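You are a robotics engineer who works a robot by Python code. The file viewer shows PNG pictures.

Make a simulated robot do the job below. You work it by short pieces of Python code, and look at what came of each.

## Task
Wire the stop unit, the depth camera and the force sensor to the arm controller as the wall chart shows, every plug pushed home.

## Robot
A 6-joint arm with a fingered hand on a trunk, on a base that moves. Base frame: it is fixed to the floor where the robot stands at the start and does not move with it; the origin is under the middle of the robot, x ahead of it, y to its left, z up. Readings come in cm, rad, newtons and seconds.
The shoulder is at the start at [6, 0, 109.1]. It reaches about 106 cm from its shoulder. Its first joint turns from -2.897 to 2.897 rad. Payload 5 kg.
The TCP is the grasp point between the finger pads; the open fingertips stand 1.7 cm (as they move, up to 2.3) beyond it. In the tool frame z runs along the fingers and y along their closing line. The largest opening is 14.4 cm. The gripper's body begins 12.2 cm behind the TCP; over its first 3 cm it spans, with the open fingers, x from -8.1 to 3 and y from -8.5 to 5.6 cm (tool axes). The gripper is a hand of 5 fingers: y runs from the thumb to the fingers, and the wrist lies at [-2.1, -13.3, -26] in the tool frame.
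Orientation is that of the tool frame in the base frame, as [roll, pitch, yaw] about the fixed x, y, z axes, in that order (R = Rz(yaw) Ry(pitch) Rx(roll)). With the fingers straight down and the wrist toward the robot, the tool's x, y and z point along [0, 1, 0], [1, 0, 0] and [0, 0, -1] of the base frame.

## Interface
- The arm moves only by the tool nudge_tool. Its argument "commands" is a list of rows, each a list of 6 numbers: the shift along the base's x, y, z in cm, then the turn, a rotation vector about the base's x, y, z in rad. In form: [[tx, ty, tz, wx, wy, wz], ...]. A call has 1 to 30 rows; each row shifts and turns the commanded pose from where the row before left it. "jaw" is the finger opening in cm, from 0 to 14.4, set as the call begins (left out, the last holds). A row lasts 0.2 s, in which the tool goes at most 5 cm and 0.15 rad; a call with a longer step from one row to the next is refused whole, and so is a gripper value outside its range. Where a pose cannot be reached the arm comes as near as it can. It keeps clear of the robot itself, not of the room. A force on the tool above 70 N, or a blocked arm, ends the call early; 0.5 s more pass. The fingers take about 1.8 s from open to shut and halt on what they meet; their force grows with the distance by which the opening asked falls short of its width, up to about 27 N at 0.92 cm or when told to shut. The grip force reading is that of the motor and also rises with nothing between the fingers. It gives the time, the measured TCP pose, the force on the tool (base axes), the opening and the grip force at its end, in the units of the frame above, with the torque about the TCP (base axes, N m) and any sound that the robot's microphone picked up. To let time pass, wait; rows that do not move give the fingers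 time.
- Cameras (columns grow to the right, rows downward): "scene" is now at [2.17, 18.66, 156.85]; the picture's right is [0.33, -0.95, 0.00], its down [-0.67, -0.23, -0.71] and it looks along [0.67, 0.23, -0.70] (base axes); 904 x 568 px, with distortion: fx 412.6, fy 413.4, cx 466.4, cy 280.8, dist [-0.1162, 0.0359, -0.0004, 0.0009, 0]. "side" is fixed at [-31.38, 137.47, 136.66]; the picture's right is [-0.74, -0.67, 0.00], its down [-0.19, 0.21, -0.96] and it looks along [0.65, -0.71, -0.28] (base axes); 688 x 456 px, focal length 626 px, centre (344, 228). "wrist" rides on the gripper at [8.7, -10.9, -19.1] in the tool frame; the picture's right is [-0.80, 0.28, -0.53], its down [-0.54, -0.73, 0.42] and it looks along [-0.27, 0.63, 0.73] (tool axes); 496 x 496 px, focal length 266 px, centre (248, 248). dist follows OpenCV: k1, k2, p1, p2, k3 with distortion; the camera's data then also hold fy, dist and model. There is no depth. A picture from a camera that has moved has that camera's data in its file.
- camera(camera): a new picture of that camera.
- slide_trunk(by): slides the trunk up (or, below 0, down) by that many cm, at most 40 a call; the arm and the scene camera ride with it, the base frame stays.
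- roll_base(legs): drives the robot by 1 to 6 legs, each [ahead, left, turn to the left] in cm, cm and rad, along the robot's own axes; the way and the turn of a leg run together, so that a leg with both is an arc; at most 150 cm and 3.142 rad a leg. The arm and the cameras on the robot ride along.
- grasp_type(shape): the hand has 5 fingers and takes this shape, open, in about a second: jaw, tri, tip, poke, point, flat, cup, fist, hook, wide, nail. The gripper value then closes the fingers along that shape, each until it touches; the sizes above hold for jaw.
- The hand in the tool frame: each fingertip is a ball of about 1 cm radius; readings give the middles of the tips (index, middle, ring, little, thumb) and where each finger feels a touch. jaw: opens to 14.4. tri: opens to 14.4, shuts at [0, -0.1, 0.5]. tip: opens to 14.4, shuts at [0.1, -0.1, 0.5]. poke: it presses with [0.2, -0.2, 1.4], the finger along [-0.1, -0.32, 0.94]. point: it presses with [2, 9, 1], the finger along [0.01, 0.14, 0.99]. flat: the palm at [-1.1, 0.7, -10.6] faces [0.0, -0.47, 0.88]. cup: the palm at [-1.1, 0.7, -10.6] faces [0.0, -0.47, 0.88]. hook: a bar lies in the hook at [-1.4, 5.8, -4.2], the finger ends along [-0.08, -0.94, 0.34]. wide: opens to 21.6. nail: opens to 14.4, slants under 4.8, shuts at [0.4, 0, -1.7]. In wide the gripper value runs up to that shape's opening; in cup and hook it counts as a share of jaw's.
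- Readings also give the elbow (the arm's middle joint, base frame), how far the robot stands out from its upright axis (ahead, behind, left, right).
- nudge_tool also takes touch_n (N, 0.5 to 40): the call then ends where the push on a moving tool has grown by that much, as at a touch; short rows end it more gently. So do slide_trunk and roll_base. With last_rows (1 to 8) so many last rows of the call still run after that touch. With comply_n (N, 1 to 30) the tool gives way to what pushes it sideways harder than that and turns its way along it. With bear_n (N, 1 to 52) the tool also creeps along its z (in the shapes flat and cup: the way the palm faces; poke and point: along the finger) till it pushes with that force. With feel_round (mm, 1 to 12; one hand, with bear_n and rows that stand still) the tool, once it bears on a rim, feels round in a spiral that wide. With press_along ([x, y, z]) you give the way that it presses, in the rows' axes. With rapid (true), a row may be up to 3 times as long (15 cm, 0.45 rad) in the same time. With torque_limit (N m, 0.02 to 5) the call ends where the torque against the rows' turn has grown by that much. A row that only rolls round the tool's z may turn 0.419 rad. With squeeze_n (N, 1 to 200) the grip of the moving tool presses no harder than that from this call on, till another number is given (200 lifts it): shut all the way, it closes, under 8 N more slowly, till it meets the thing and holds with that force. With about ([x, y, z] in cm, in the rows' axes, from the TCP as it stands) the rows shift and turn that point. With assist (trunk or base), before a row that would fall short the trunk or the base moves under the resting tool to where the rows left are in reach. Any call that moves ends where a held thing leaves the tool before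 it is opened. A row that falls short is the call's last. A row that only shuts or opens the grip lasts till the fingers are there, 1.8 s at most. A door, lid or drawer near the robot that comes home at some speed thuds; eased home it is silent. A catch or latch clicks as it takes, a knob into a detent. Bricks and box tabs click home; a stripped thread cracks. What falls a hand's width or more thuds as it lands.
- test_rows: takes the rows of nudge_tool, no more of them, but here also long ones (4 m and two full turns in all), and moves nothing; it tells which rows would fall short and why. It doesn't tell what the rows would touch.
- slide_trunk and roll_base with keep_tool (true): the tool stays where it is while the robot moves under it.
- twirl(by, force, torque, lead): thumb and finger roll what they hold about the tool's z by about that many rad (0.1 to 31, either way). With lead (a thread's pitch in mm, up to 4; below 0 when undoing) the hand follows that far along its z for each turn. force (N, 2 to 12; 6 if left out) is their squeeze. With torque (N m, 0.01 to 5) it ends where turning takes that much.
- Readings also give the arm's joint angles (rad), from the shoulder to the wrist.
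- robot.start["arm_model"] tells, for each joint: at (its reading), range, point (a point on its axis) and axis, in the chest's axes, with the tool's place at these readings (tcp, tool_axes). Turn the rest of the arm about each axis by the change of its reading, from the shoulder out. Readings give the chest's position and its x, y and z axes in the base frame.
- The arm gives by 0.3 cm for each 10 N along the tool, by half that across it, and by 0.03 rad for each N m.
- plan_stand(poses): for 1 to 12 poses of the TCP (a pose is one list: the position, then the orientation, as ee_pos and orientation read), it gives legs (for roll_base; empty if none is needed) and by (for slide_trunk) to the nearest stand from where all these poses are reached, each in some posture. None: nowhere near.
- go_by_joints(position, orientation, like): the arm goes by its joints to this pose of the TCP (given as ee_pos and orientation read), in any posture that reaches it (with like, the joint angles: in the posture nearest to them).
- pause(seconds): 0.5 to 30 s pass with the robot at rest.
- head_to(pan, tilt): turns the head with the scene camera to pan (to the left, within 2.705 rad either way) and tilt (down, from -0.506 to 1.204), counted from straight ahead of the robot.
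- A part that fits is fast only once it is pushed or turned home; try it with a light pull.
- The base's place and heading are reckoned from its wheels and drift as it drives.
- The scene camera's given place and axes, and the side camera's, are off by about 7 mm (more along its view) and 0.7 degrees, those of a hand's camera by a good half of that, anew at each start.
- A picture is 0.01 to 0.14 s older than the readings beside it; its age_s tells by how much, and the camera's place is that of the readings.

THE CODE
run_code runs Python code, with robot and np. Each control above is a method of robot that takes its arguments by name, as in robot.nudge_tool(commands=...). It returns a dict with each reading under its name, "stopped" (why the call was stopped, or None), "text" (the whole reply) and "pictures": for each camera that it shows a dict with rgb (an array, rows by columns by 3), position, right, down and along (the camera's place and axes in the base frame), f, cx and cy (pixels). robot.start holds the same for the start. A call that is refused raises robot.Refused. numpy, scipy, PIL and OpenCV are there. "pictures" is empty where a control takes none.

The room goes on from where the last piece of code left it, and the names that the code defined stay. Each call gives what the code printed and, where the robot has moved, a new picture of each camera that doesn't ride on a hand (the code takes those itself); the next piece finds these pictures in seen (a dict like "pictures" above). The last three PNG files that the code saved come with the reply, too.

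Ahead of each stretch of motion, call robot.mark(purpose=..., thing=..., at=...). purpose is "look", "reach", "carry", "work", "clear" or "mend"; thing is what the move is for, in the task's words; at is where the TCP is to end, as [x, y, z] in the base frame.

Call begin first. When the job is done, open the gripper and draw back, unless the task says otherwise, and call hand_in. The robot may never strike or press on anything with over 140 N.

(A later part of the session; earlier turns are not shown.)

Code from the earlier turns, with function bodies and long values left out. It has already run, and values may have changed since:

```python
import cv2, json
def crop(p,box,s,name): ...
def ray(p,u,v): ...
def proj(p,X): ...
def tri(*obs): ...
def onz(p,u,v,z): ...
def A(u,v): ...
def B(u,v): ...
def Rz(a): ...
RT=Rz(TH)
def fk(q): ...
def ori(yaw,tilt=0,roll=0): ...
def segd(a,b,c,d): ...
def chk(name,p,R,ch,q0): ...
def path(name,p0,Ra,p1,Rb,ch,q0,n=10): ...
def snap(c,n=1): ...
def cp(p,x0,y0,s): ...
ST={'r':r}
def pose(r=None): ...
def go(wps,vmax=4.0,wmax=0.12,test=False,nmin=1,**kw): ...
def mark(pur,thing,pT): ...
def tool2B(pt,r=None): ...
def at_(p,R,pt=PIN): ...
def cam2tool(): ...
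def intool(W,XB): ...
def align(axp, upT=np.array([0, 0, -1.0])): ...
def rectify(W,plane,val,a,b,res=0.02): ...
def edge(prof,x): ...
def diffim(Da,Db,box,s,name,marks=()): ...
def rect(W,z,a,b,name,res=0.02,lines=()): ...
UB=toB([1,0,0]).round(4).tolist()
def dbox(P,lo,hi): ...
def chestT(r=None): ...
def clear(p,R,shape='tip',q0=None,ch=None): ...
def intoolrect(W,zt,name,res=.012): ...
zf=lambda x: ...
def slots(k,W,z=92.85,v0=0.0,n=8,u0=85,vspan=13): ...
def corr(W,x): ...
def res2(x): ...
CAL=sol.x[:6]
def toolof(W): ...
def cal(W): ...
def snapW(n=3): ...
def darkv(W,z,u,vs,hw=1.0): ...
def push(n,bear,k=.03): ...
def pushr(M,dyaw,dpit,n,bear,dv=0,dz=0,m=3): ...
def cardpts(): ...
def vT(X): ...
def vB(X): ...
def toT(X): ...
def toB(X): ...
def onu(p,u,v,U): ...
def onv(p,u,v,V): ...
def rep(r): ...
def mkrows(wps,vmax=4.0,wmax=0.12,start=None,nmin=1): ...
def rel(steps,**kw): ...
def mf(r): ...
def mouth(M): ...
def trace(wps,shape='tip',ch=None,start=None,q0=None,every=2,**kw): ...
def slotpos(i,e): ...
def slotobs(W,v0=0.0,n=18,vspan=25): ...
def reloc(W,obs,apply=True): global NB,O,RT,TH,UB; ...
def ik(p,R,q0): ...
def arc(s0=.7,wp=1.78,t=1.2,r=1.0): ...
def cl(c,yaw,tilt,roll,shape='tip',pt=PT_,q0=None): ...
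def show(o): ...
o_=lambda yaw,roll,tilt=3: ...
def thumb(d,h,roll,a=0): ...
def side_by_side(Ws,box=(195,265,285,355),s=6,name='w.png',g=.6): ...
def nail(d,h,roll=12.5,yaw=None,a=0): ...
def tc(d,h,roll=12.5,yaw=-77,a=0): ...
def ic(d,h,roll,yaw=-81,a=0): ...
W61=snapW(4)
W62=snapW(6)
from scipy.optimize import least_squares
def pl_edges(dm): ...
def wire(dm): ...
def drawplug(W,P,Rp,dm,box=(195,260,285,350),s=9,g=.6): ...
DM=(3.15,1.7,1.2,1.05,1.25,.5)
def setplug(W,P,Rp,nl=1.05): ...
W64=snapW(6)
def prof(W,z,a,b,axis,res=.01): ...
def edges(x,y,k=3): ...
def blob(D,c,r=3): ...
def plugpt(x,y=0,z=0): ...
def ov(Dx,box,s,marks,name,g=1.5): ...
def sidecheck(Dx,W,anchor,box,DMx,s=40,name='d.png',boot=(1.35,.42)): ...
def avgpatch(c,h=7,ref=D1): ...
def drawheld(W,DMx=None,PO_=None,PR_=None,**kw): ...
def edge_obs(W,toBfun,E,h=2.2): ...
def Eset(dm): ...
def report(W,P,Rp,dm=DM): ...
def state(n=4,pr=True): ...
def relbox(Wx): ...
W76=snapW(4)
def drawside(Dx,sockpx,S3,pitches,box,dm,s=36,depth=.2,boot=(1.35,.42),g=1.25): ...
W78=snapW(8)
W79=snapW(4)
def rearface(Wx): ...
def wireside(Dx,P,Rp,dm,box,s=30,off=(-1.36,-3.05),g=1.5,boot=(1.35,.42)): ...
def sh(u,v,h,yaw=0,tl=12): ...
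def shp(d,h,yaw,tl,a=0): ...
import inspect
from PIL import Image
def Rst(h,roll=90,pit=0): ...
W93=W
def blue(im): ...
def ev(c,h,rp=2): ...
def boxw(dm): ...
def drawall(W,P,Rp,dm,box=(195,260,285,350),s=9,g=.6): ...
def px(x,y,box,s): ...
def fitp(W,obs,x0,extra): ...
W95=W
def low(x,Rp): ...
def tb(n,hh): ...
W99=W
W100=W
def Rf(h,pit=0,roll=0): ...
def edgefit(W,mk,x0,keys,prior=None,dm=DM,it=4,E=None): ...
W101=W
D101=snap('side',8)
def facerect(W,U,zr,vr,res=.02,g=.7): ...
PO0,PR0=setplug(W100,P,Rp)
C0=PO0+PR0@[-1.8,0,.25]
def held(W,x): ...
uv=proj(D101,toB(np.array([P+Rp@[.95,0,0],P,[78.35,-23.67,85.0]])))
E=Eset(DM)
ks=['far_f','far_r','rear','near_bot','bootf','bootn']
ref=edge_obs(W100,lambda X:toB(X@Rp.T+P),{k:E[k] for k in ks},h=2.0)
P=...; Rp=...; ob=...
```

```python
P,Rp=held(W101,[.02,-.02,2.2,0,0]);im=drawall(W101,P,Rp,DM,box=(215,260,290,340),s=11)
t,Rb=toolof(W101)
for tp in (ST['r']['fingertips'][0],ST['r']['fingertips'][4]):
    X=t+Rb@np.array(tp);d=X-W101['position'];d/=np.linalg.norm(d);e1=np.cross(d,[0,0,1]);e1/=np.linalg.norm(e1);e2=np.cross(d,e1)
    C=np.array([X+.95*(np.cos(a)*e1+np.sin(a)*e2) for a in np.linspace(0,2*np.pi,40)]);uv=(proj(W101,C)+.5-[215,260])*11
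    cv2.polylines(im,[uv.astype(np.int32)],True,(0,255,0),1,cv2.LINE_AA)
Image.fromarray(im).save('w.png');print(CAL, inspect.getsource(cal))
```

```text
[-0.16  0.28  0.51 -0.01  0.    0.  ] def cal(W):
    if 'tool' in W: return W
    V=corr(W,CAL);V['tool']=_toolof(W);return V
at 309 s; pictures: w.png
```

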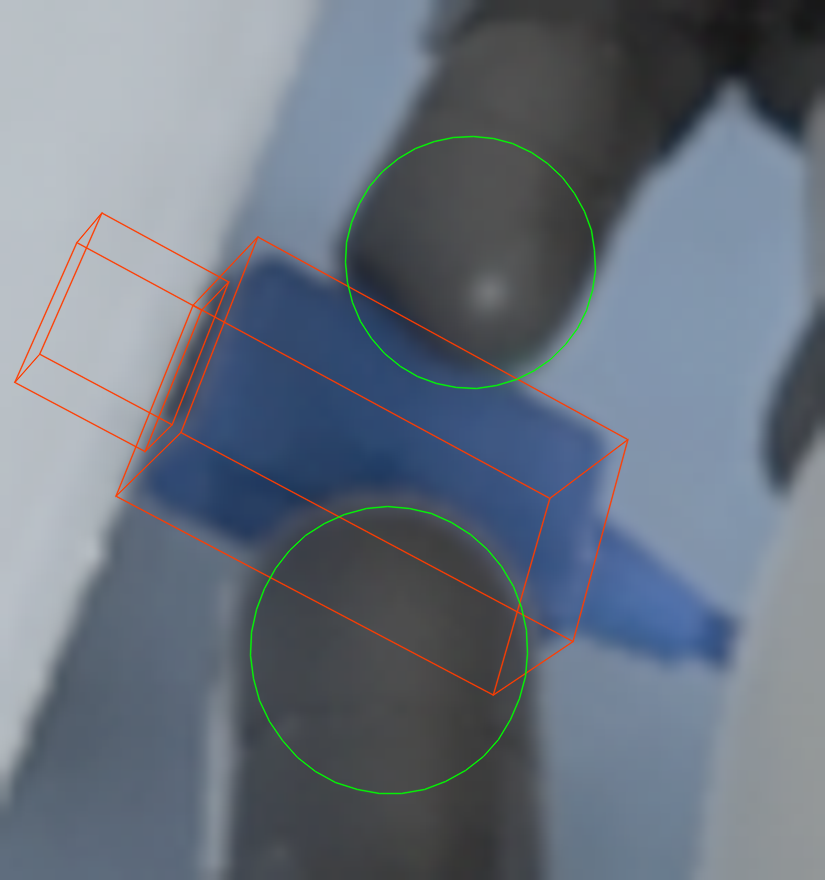

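```python
DM2=(3.05,1.67,1.02,1.0,1.2,.45)
P,Rp=held(W101,[.06,.03,2.8,0,0]);d=vT(toB(P)-W101['position']);d/=-d[2];P=P+.28*d
Image.fromarray(drawall(W101,P,Rp,DM2,box=(215,260,290,340),s=11)).save('w.png')
PO,PR=setplug(W101,P,Rp);TIP=PO+PR@[.95,0,0];Ri=PR.T;print(P,PO,TIP,PO+PR@[-1.7,0,0],Ri[:,2])
tcam=toT(toolof(W101)[0]);print('pose diff',tcam-pose()[0])
for u in (77.3,78.4,79.3): print(show(clear(*at_([u,-23.67,85.0],Ri,TIP),'nail')))
```

```text
[ 76.33 -24.27  84.63] [ 2.08 -0.12 -0.93] [ 3.02 -0.1  -0.79] [ 0.4  -0.15 -1.17] [ 0.14 -0.02 -0.99]
pose diff [ 0.18 -0.12 -0.05]
([-0.44, 0.85, 0.0, 1.59, -1.23, 1.04, 2.13], 0.0, 2.4, 0, 2.0, 20, 13.2)
([-0.43, 0.88, 0.0, 1.54, -1.22, 1.06, 2.1], 0.0, 3.4, 0, 1.0, 20, 12.1)
([-0.43, 0.9, 0.0, 1.51, -1.21, 1.07, 2.07], 0.0, 4.1, 22, 0.2, 20, 11.2)
at 309 s; pictures: w.png
```

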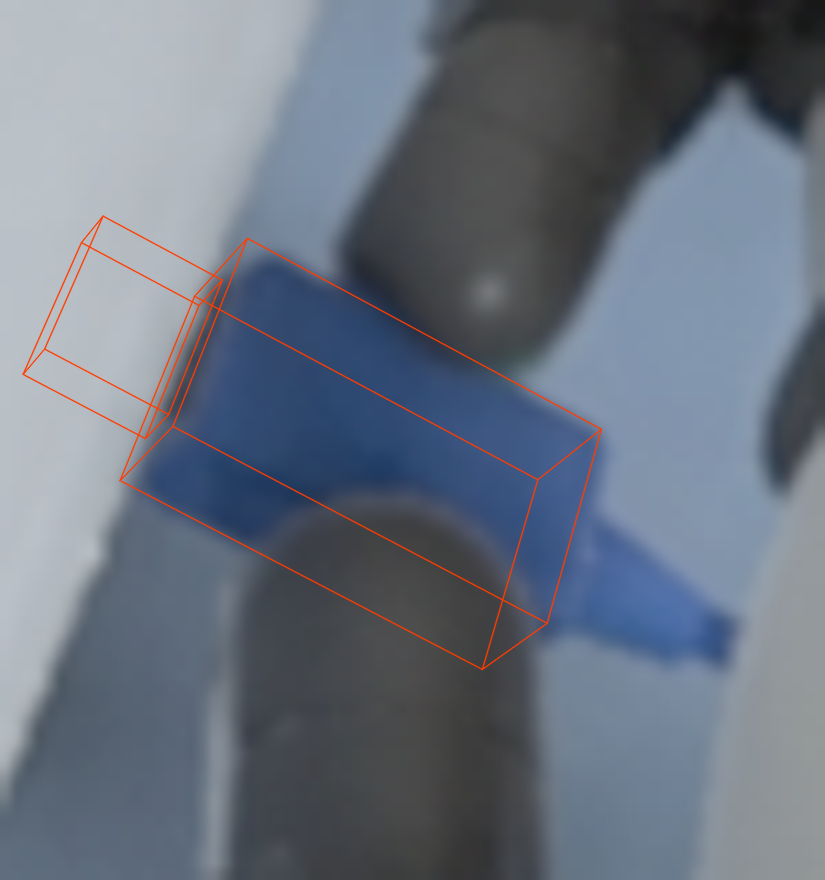

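```python
t0=toT(tool2B(TIP));print(t0)
mark('work','push the blue plug into the CAMERA socket',at_([79.3,-23.6,85.0],Ri,TIP)[0])
r=go([at_(t0+[.45,.55,.34],Ri,TIP),at_(t0+[.8,.58,.35],Ri,TIP),at_(t0+[1.75,.58,.35],Ri,TIP)],vmax=.25,wmax=.03,touch_n=3)
print('tip',toT(tool2B(TIP)))
W=snapW(4);W102=W;D102=snap('side',8)
print('tip by cam',toT(toolof(W)[0]+toolof(W)[1]@TIP))
def slotobs2(W,off): return [(i+off,e,uv) for i,e,uv in slotobs(W,v0=0.0)]
ob=slotobs(W,v0=0.0);off=18-max(o[0] for o in ob);x=reloc(W,[(i+off,e,uv) for i,e,uv in ob],apply=False)
Image.fromarray(ov(D102,(360,215,390,237),32,[[368.36,225.92]],None,g=2.2)).save('d.png')
side_by_side([W101,W],box=(205,270,295,345),s=8,name='r.png')
```

```text
[ 77.1  -24.15  84.64]
t 311.2 TCP [ 75.48 -23.74  83.64] yaw 1.4 z [ 0.15 -0.02 -0.99] F [-1.22 -0.87 -0.2 ] M [ 0.   -0.02  0.  ] w 1.11 g 24.4
   tips [0.43, 1.51, -1.58] [0.19, -1.8, -1.85] = [ 75.7  -25.2   85.31] [ 75.36 -21.89  85.45] q [-0.435, 0.88, 0.0, 1.545, -1.222, 1.049, 2.108]
   > touch: [[0.43, 0.73, -1.49], -, -, -, [0.13, -0.95, -1.54]]
   > stopped in row 10: the force on the tool changed by as much as was asked; the commanded pose now lies on the row's line, as far along as the tool got
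tip [ 78.35 -23.55  84.87]
tip by cam [ 78.42 -23.65  84.91]
shift [0.01 0.07 0.03] rot deg -0.09 rms 0.28 14
at 311 s; pictures: scene, side, d.png, r.png
```

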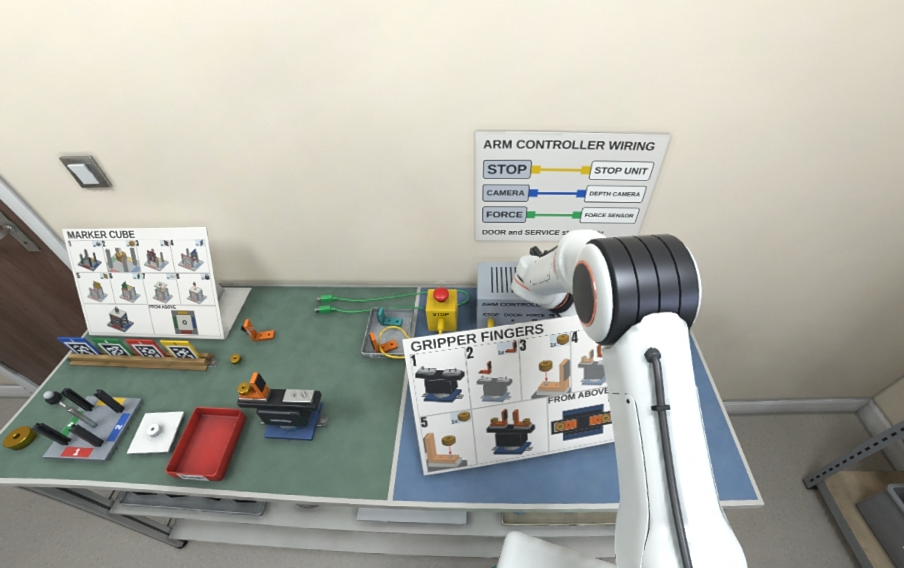

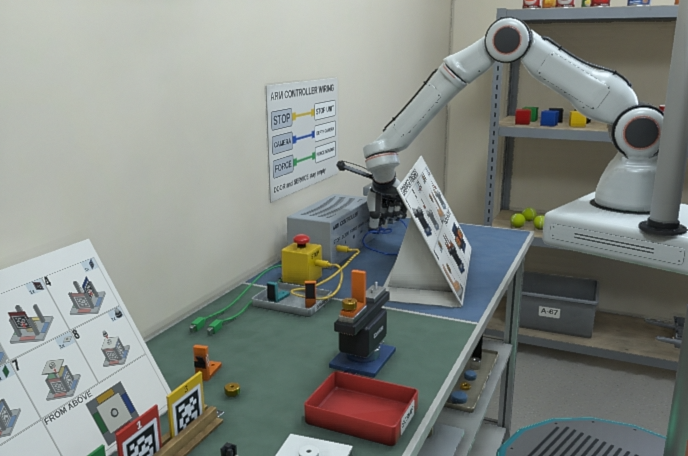

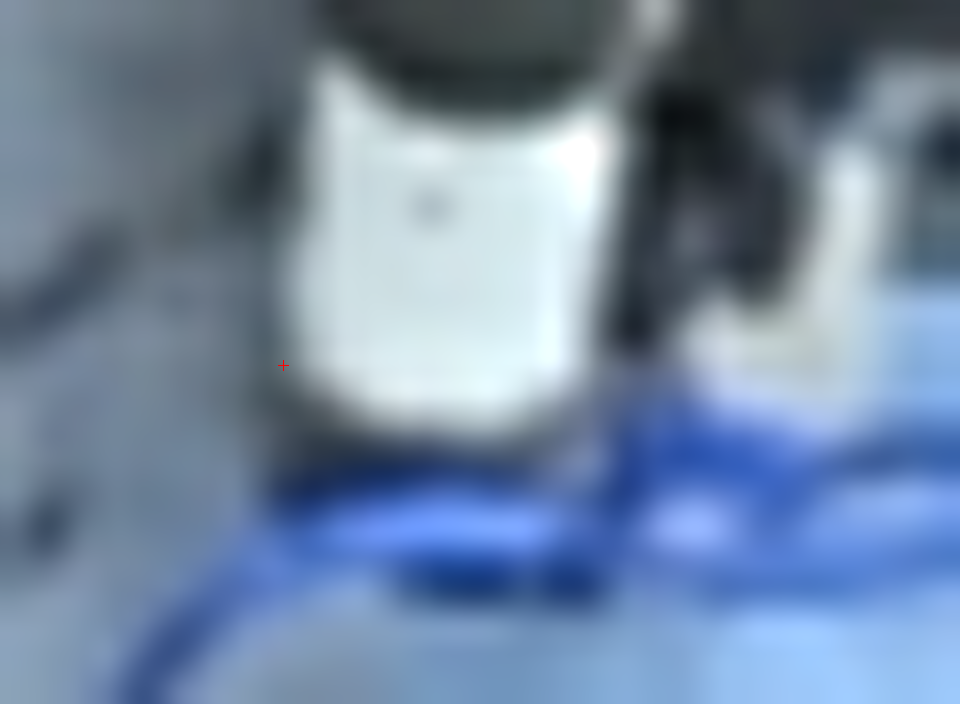

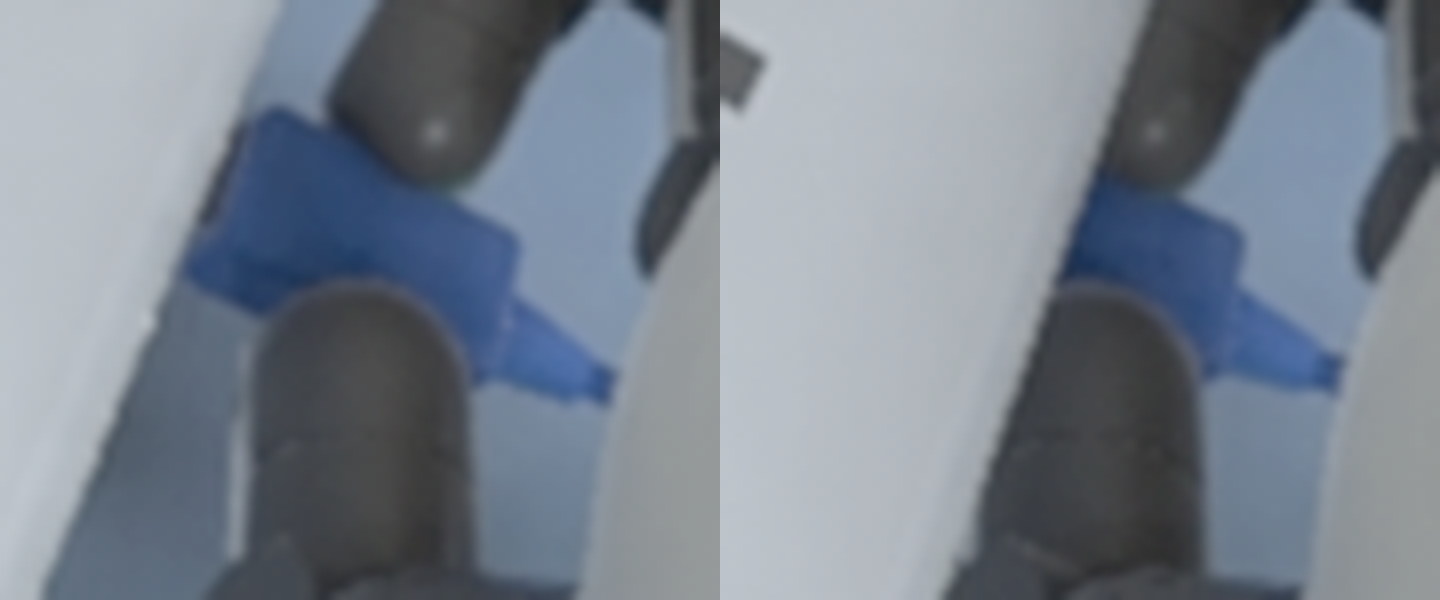

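```python
M=np.array([78.35,-23.62,84.95])
r=rel([[0,0,0]]*6,bear_n=5,press_along=UB);print(mouth(M))
def tipcam(n=3):
    Wx=snapW(n);ob=slotobs(Wx,v0=0.0);off=18-max(o[0] for o in ob)
    import io,contextlib
    with contextlib.redirect_stdout(io.StringIO()): x=reloc(Wx,[(i+off,e,uv) for i,e,uv in ob],apply=False)
    t,Rb=toolof(Wx);tp=toT(t+Rb@TIP);c=np.array([80,-13,90.]);tp=Rz(-x[3])@(tp-c-x[:3])+c
    print('   tip rel controller',tp);return Wx
Wx=tipcam()
side_by_side([W102,Wx],box=(205,270,295,345),s=8,name='r.png')
```

```text
t 312.6 TCP [ 75.63 -23.73  83.75] yaw 1.3 z [ 0.15 -0.02 -0.99] F [-5.19 -1.81 -0.4 ] M [ 0.01 -0.03 -0.01] w 1.1 g 24.0
   tips [0.43, 1.51, -1.58] [0.1, -1.71, -1.79] = [ 75.85 -25.2   85.42] [ 75.43 -21.98  85.49] q [-0.433, 0.883, 0.0, 1.539, -1.22, 1.052, 2.101]
   > touch: [[0.32, 0.96, -1.55], -, -, -, [0.12, -0.86, -1.6]]
   plug tip [ 78.5  -23.55  84.98] mean F [-3.71 -0.75  0.17]
(array([-5.19, -1.81, -0.4 ]), array([-0.01,  0.02,  0.03]))
   tip rel controller [ 78.53 -23.74  84.94]
at 313 s; pictures: scene, side, r.png
```

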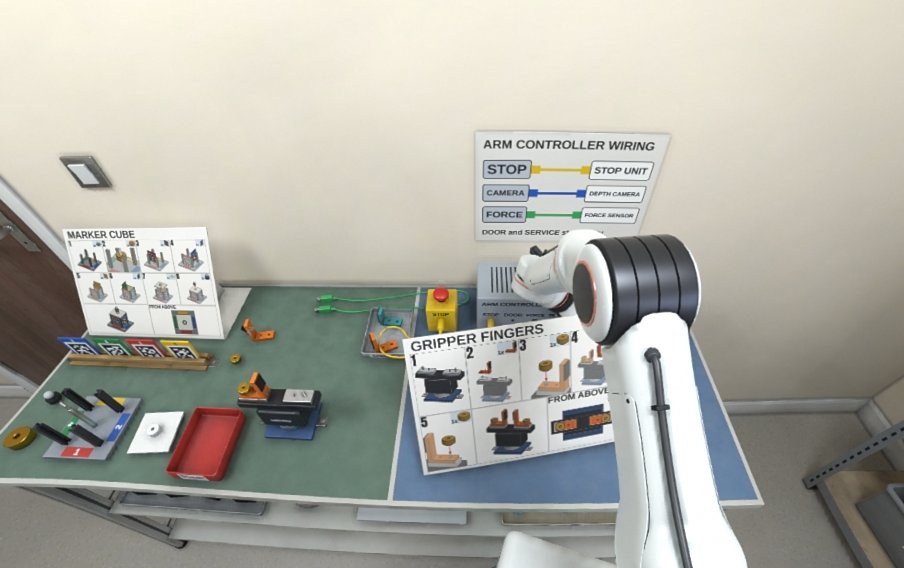

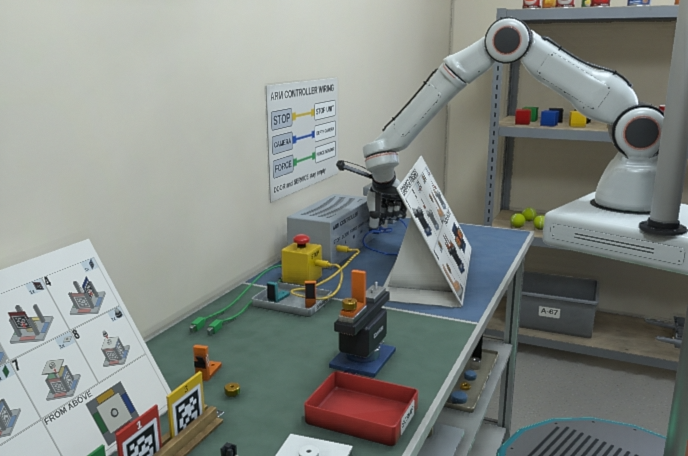

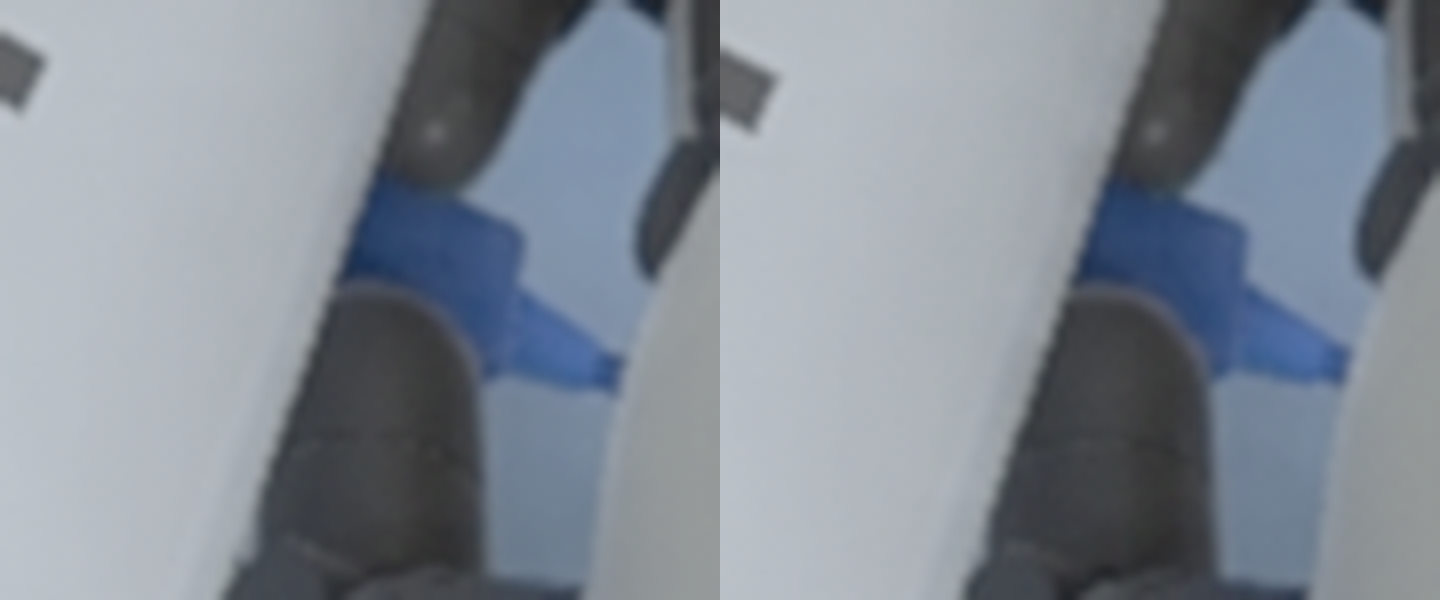

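```python
W103=Wx;D103=snap('side',10)
S3=np.array([78.32,-23.67,84.95]);sp=np.array([368.36,225.92])
Image.fromarray(drawside(D103,sp,S3,(0,7),(362,218,396,234),DM2,s=32,depth=.15,g=2.0)).save('d.png')
ks=['far_r','rear','bootf','bootn']
def bootpx(Wx,x0=(.02,-.02,2.2)):
    P,Rp=held(Wx,[*x0,0,0]);ob=edge_obs(Wx,lambda X:toB(X@Rp.T+P),{k:E[k] for k in ks},h=2.6)
    return {k:(round(v[3].mean(),2),round(np.degrees(np.polyfit(np.linspace(0,np.linalg.norm(v[1][-1]-v[1][0]),len(v[3])),v[3],1)[0]))) for k,v in ob.items()}
for w in (W101,W102,W103): print(bootpx(w))
for dx in ([.1,0,0,0],[0,0,5,0],[0,0,0,3]):
    P,Rp=held(W103,[.02,-.02,2.2,0,0]);P2,R2=held(W103,np.array([.02,-.02,2.2,0,0])+(dx+[0]));ob=edge_obs(W103,lambda X:toB(X@Rp.T+P),{k:E[k] for k in ks})
    print(dx,{k:round(((proj(W103,toB(v[0]@R2.T+P2))-proj(W103,toB(v[0]@Rp.T+P)))@v[2]).mean(),2) for k,v in ob.items()})
```

```text
{'far_r': (np.float64(0.67), 6), 'rear': (np.float64(1.44), -6), 'bootf': (np.float64(-0.68), 1), 'bootn': (np.float64(0.16), -3)}
{'far_r': (np.float64(-0.17), 5), 'rear': (np.float64(0.82), -2), 'bootf': (np.float64(-2.03), -2), 'bootn': (np.float64(-1.02), -9)}
{'far_r': (np.float64(-0.77), 2), 'rear': (np.float64(0.29), -7), 'bootf': (np.float64(-0.86), 27), 'bootn': (np.float64(-1.74), -9)}
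[0.1, 0, 0, 0] {'far_r': np.float64(-0.07), 'rear': np.float64(1.09), 'bootf': np.float64(0.1), 'bootn': np.float64(-0.23)}
[0, 0, 5, 0] {'far_r': np.float64(-0.66), 'rear': np.float64(-0.14), 'bootf': np.float64(-1.24), 'bootn': np.float64(-0.97)}
[0, 0, 0, 3] {'far_r': np.float64(-0.58), 'rear': np.float64(0.34), 'bootf': np.float64(-1.01), 'bootn': np.float64(-1.14)}
at 313 s; pictures: d.png
```

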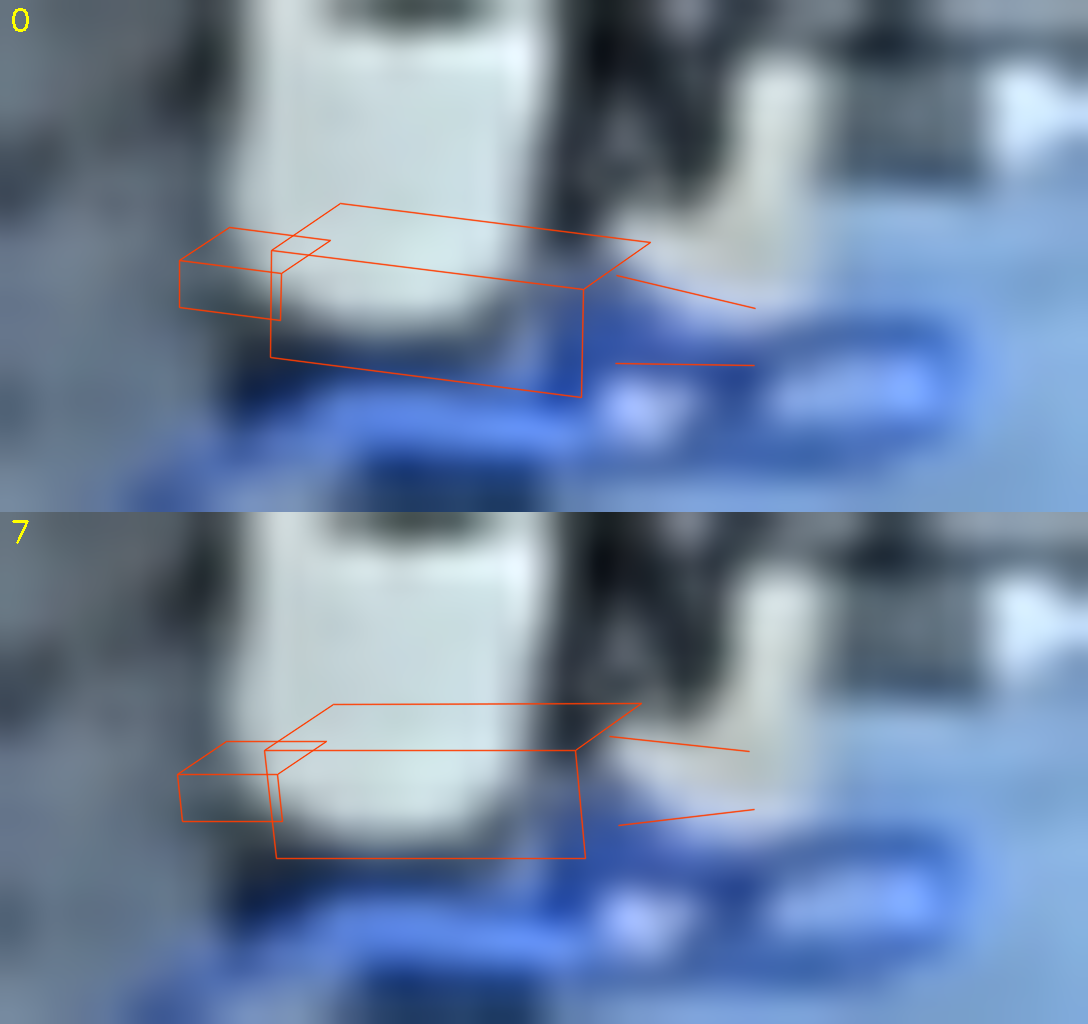

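```python
r=pushr(M,0,0,8,4,dv=-.22,dz=0.03,m=4)
Wx=tipcam();print(bootpx(Wx))
```

```text
t 314.4 TCP [ 75.64 -23.91  83.85] yaw 1.4 z [ 0.15 -0.02 -0.99] F [-2.79  0.78  0.1 ] M [-0.01 -0.04  0.03] w 1.11 g 23.8
   tips [0.43, 1.51, -1.58] [0.1, -1.71, -1.79] = [ 75.86 -25.38  85.52] [ 75.44 -22.16  85.59] q [-0.431, 0.881, 0.0, 1.541, -1.222, 1.049, 2.101]
   > touch: [[0.34, 0.96, -1.51], -, -, -, [0.08, -0.97, -1.6]]
   plug tip [ 78.5  -23.73  85.08] mean F [-3.8   0.02 -0.09]
   mean [-3.8   0.02 -0.09] mouth (array([-2.79,  0.78,  0.1 ]), array([-0., -0.,  0.]))
   tip rel controller [ 78.57 -23.86  84.98]
{'far_r': (np.float64(-0.87), 0), 'rear': (np.float64(0.35), -5), 'bootf': (np.float64(0.45), 24), 'bootn': (np.float64(-1.86), -8)}
at 314 s; pictures: scene, side
```

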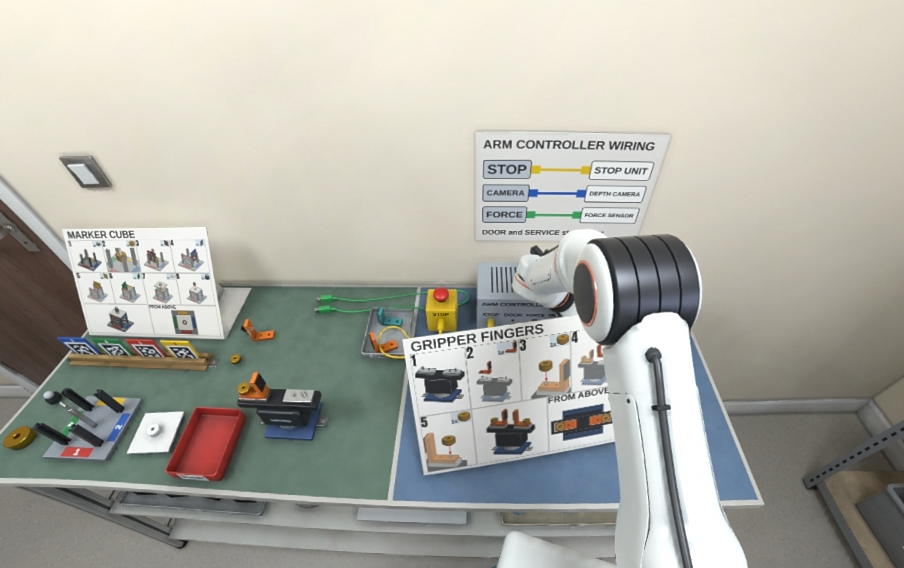

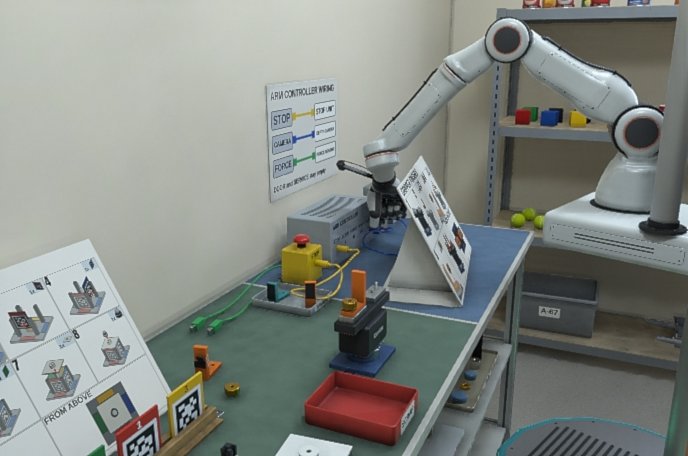

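```python
for k in range(3):
    r=pushr(M,0,0,5,3.5,dv=0,dz=0.14,m=3)
    Wx=tipcam(2);print(bootpx(Wx))
    if toT(tool2B(TIP))[0]>78.72 or abs(mf(r)[2])>1.5: break
D104=snap('side',10)
Image.fromarray(drawside(D104,sp,S3,(0,),(362,218,396,234),DM2,s=32,depth=.1,g=2.0)).save('d.png')
```

```text
t 315.6 TCP [ 75.64 -23.94  83.88] yaw 1.4 z [ 0.15 -0.02 -0.99] F [-2.98  0.21 -1.3 ] M [-0.02 -0.02  0.04] w 1.11 g 24.3
   tips [0.43, 1.51, -1.58] [0.1, -1.71, -1.79] = [ 75.86 -25.4   85.55] [ 75.44 -22.18  85.62] q [-0.431, 0.88, 0.0, 1.539, -1.222, 1.051, 2.1]
   > touch: [[0.3, 0.86, -1.37], -, -, -, [0.1, -0.89, -1.55]]
   plug tip [ 78.51 -23.75  85.11] mean F [-3.09  0.25 -0.61]
   mean [-3.09  0.25 -0.61] mouth (array([-2.98,  0.21, -1.3 ]), array([-0.01, -0.02,  0.02]))
   tip rel controller [ 78.57 -23.88  85.01]
{'far_r': (np.float64(-0.85), 1), 'rear': (np.float64(0.34), -4), 'bootf': (np.float64(1.21), 11), 'bootn': (np.float64(-1.84), -9)}
t 316.8 TCP [ 75.65 -23.88  83.85] yaw 1.4 z [ 0.15 -0.02 -0.99] F [-3.26 -0.01 -2.2 ] M [0.02 0.   0.02] w 1.1 g 24.4
   tips [0.43, 1.51, -1.58] [0.1, -1.71, -1.79] = [ 75.87 -25.34  85.52] [ 75.45 -22.12  85.59] q [-0.431, 0.878, 0.0, 1.539, -1.218, 1.054, 2.093]
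   > touch: [[0.35, 0.76, -1.47], -, -, -, [0.03, -0.9, -1.56]]
   plug tip [ 78.52 -23.69  85.07] mean F [-3.29  0.48 -1.68]
   mean [-3.29  0.48 -1.68] mouth (array([-3.26, -0.01, -2.2 ]), array([ 0.03, -0.02,  0.01]))
   tip rel controller [ 78.58 -23.88  85.19]
{'far_r': (np.float64(-1.33), -1), 'rear': (np.float64(-0.26), -4), 'bootf': (np.float64(1.01), -8), 'bootn': (np.float64(-1.77), -12)}
at 317 s; pictures: scene, side, d.png
```

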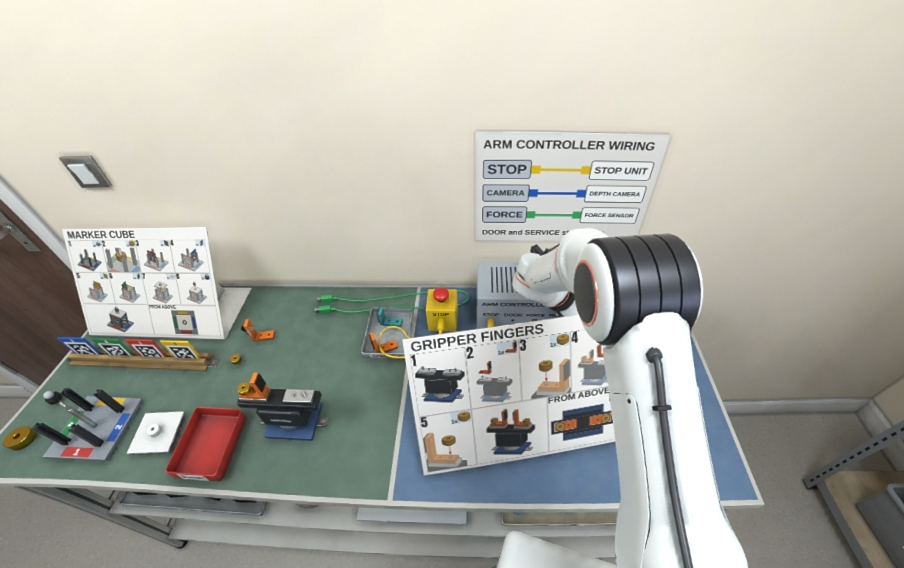

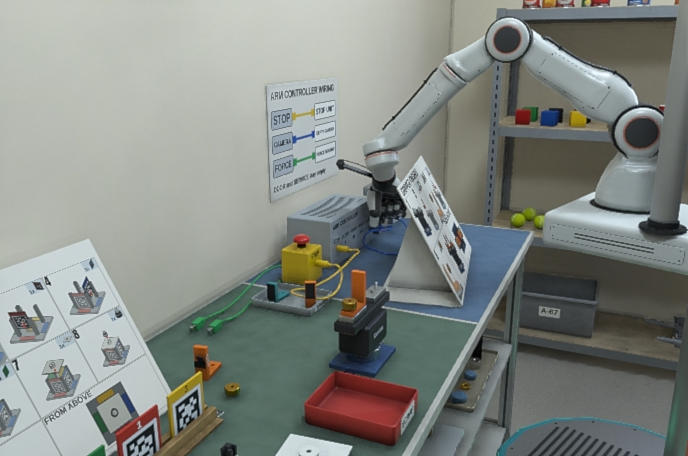

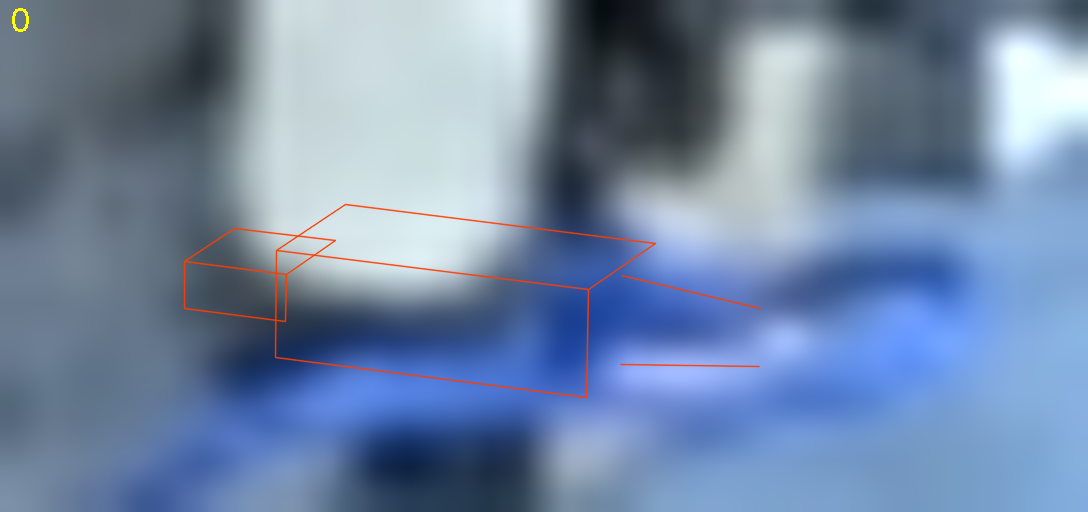

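```python
r=pushr(M,-3,0,7,4.5,dv=-.15,dz=-.17,m=4)
Wx=tipcam(2);print(bootpx(Wx))
```

```text
t 318.6 TCP [ 75.77 -23.89  83.75] yaw -1.4 z [ 0.14 -0.03 -0.99] F [-3.46 -1.   -0.8 ] M [ 0.01 -0.03  0.01] w 1.11 g 23.8
   tips [0.43, 1.51, -1.58] [0.1, -1.71, -1.79] = [ 75.93 -25.36  85.42] [ 75.66 -22.13  85.49] q [-0.435, 0.897, 0.0, 1.504, -1.199, 1.1, 2.087]
   > touch: [[0.27, 0.91, -1.37], -, -, -, [-0.03, -0.93, -1.63]]
   plug tip [ 78.65 -23.84  84.96] mean F [-4.35 -0.26 -0.01]
   mean [-4.35 -0.26 -0.01] mouth (array([-3.46, -1.  , -0.8 ]), array([ 0.  , -0.01,  0.03]))
   tip rel controller [ 78.63 -24.06  85.07]
{'far_r': (np.float64(-1.53), -1), 'rear': (np.float64(-0.64), -8), 'bootf': (np.float64(0.33), 4), 'bootn': (np.float64(-1.64), -3)}
at 319 s; pictures: scene, side
```

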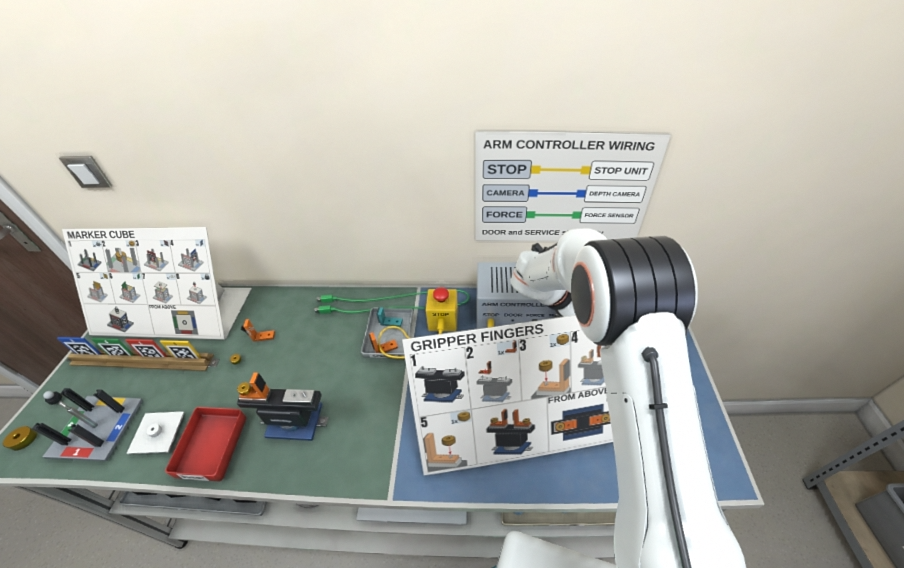

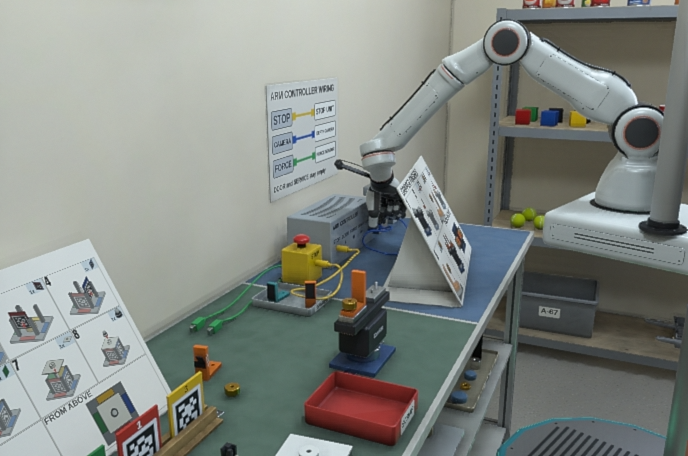

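```python
W105=tipcam(5);D105=snap('side',12)
side_by_side([W101,W105],box=(225,280,290,335),s=11,name='r.png')
ims=[drawside(d,sp,S3,(0,),(362,218,396,234),DM2,s=30,depth=.1,g=2.0) for d in (D103,D105)]
Image.fromarray(np.concatenate(ims,0)).save('d.png')
```

```text
tip rel controller [ 78.63 -24.06  85.07]
at 319 s; pictures: r.png, d.png
```

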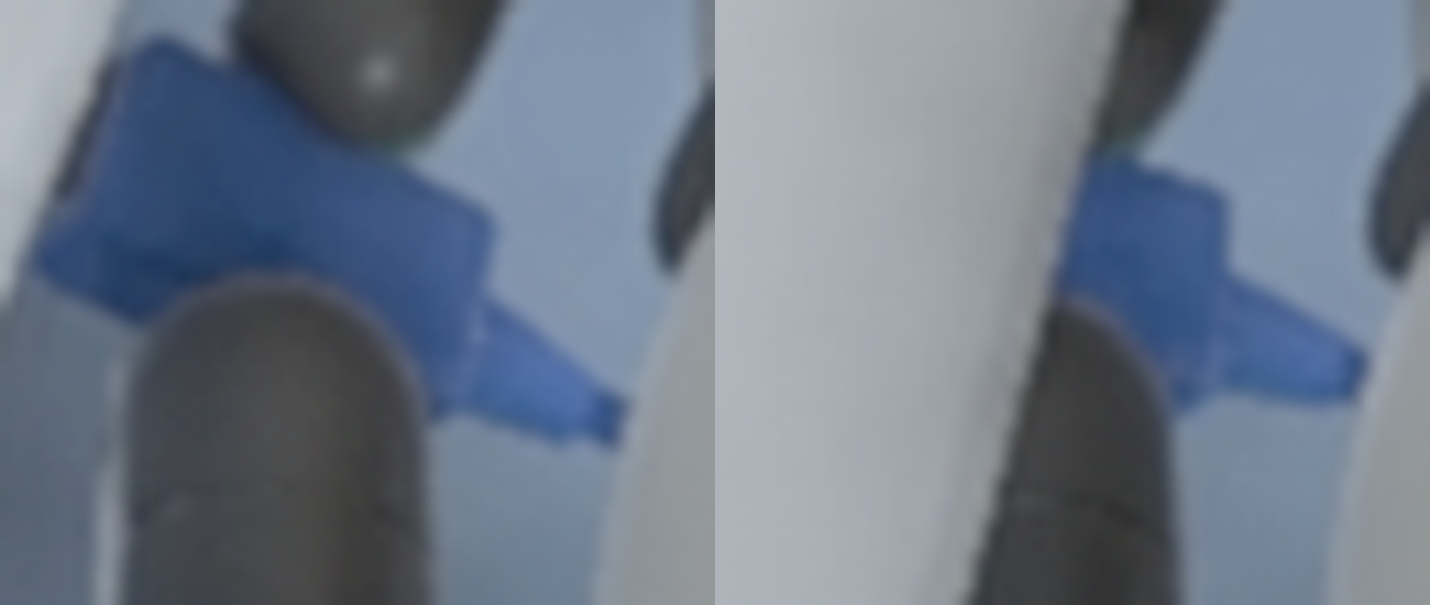

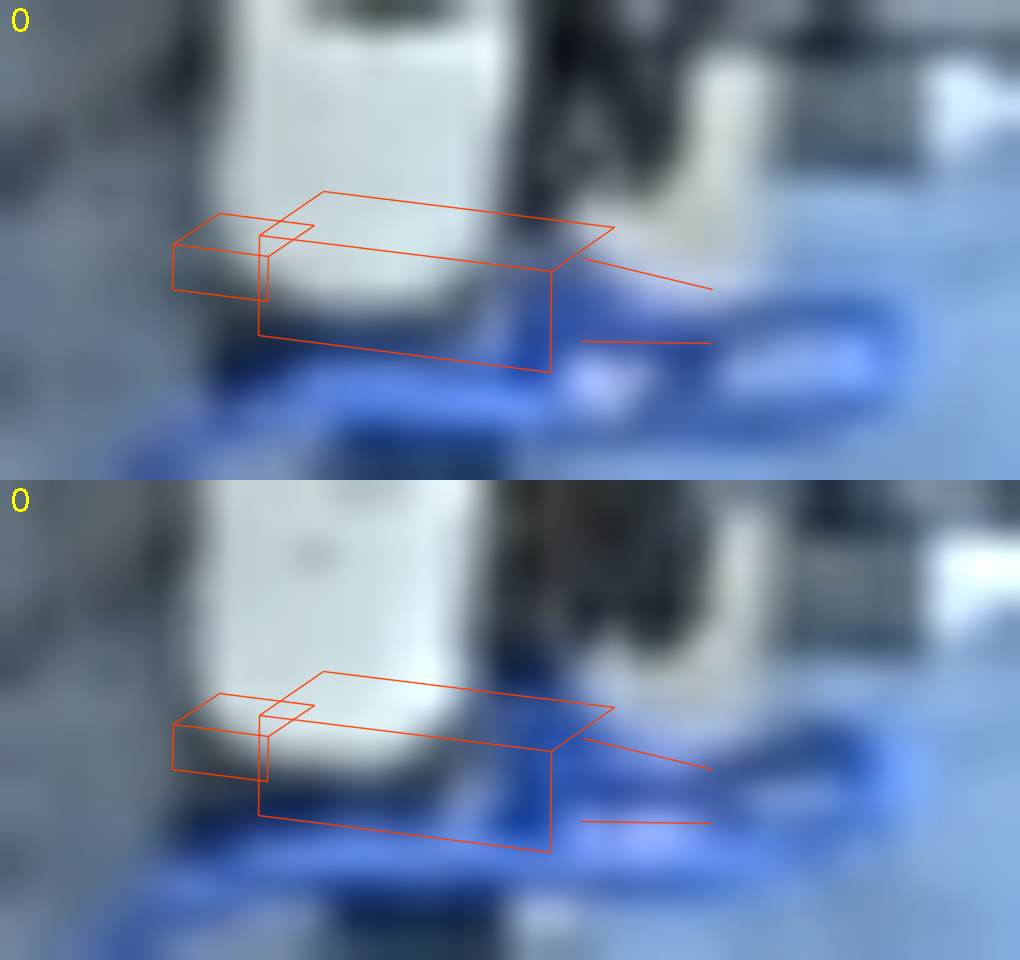

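```python
for i in range(56,88):
    w=globals().get('W%d'%i)
    if w is None: continue
    t,Rb=toolof(w);Rt=RT.T@Rb;print(i,toT(t),'yaw %.1f'%np.degrees(np.arctan2(Rt[1,0],Rt[0,0])),Rt[:,2].round(3))
```

```text
56 [ 67.63 -40.6   82.34] yaw -81.0 [ 0.23 -0.07 -0.97]
57 [ 68.15 -40.67  81.91] yaw -82.5 [ 0.06 -0.1  -0.99]
58 [ 68.3  -40.67  81.81] yaw -82.5 [ 0.06 -0.1  -0.99]
59 [ 67.42 -40.31  85.7 ] yaw -80.4 [ 0.08 -0.07 -0.99]
60 [ 68.23 -40.8   80.  ] yaw -81.3 [ 0.01 -0.07 -1.  ]
61 [ 68.08 -40.63  79.34] yaw -81.1 [-0.   -0.07 -1.  ]
62 [ 68.09 -40.59  79.29] yaw -81.1 [-0.   -0.07 -1.  ]
63 [ 68.14 -40.61  80.75] yaw -81.0 [-0.01 -0.07 -1.  ]
64 [ 74.05 -36.23  83.57] yaw -4.6 [ 0.07 -0.02 -1.  ]
65 [ 75.01 -36.4   83.61] yaw -4.6 [ 0.07 -0.02 -1.  ]
66 [ 75.03 -36.42  83.59] yaw -4.6 [ 0.07 -0.02 -1.  ]
67 [ 74.9  -36.57  83.32] yaw -4.6 [ 0.07 -0.02 -1.  ]
68 [ 75.04 -36.75  83.06] yaw -4.9 [ 0.08 -0.02 -1.  ]
69 [ 74.09 -36.37  83.6 ] yaw -4.7 [ 0.08 -0.02 -1.  ]
70 [ 74.88 -36.18  84.14] yaw -13.7 [ 0.07 -0.03 -1.  ]
71 [ 75.17 -36.31  83.86] yaw -13.7 [ 0.07 -0.03 -1.  ]
72 [ 75.24 -36.07  83.97] yaw -11.2 [ 0.08 -0.03 -1.  ]
73 [ 75.14 -36.46  83.72] yaw -6.8 [ 0.08 -0.03 -1.  ]
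74 [ 75.07 -36.31  83.85] yaw -6.8 [ 0.08 -0.02 -1.  ]
75 [ 75.24 -36.08  83.83] yaw -6.8 [ 0.08 -0.02 -1.  ]
76 [ 75.49 -36.2   83.88] yaw -6.9 [ 0.08 -0.02 -1.  ]
77 [ 75.66 -36.09  83.46] yaw -6.9 [ 0.2  -0.02 -0.98]
78 [ 75.78 -36.16  83.46] yaw -7.0 [ 0.2  -0.03 -0.98]
79 [ 76.59 -36.31  83.41] yaw -5.2 [ 0.18 -0.02 -0.98]
80 [ 76.2  -36.2   83.56] yaw -4.7 [ 0.18 -0.02 -0.98]
81 [ 76.64 -36.32  83.54] yaw -5.3 [ 0.18 -0.02 -0.98]
82 [ 76.84 -36.18  83.47] yaw -5.2 [ 0.18 -0.02 -0.98]
83 [ 75.75 -11.8   84.42] yaw 0.1 [ 0.23  0.01 -0.97]
84 [ 74.91 -12.49  80.61] yaw 0.4 [ 0.19 -0.03 -0.98]
85 [ 73.6  -12.27  81.07] yaw -1.2 [ 0.14 -0.03 -0.99]
86 [ 72.15 -12.64  80.54] yaw -5.1 [ 0.08 -0.04 -1.  ]
87 [ 69.7  -11.7   80.28] yaw -6.0 [ 0.02 -0.04 -1.  ]
at 319 s; pictures: none, as the robot has not moved
```

```python
def sbs(Ws,box,s,g=.6): return np.concatenate([np.array(Image.fromarray((255*(w['rgb']/255.)**g).astype(np.uint8)).crop(box).resize(((box[2]-box[0])*s,(box[3]-box[1])*s),Image.LANCZOS)) for w in Ws],1)
b=(212,272,290,330)
Image.fromarray(np.concatenate([sbs([W61,W62,W64],b,6),sbs([W99,W100,W101],b,6),sbs([W76,W78,W79],b,6),sbs([W102,W103,W105],b,6)],0)).save('r.png')
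```

```text
at 319 s; pictures: r.png
```

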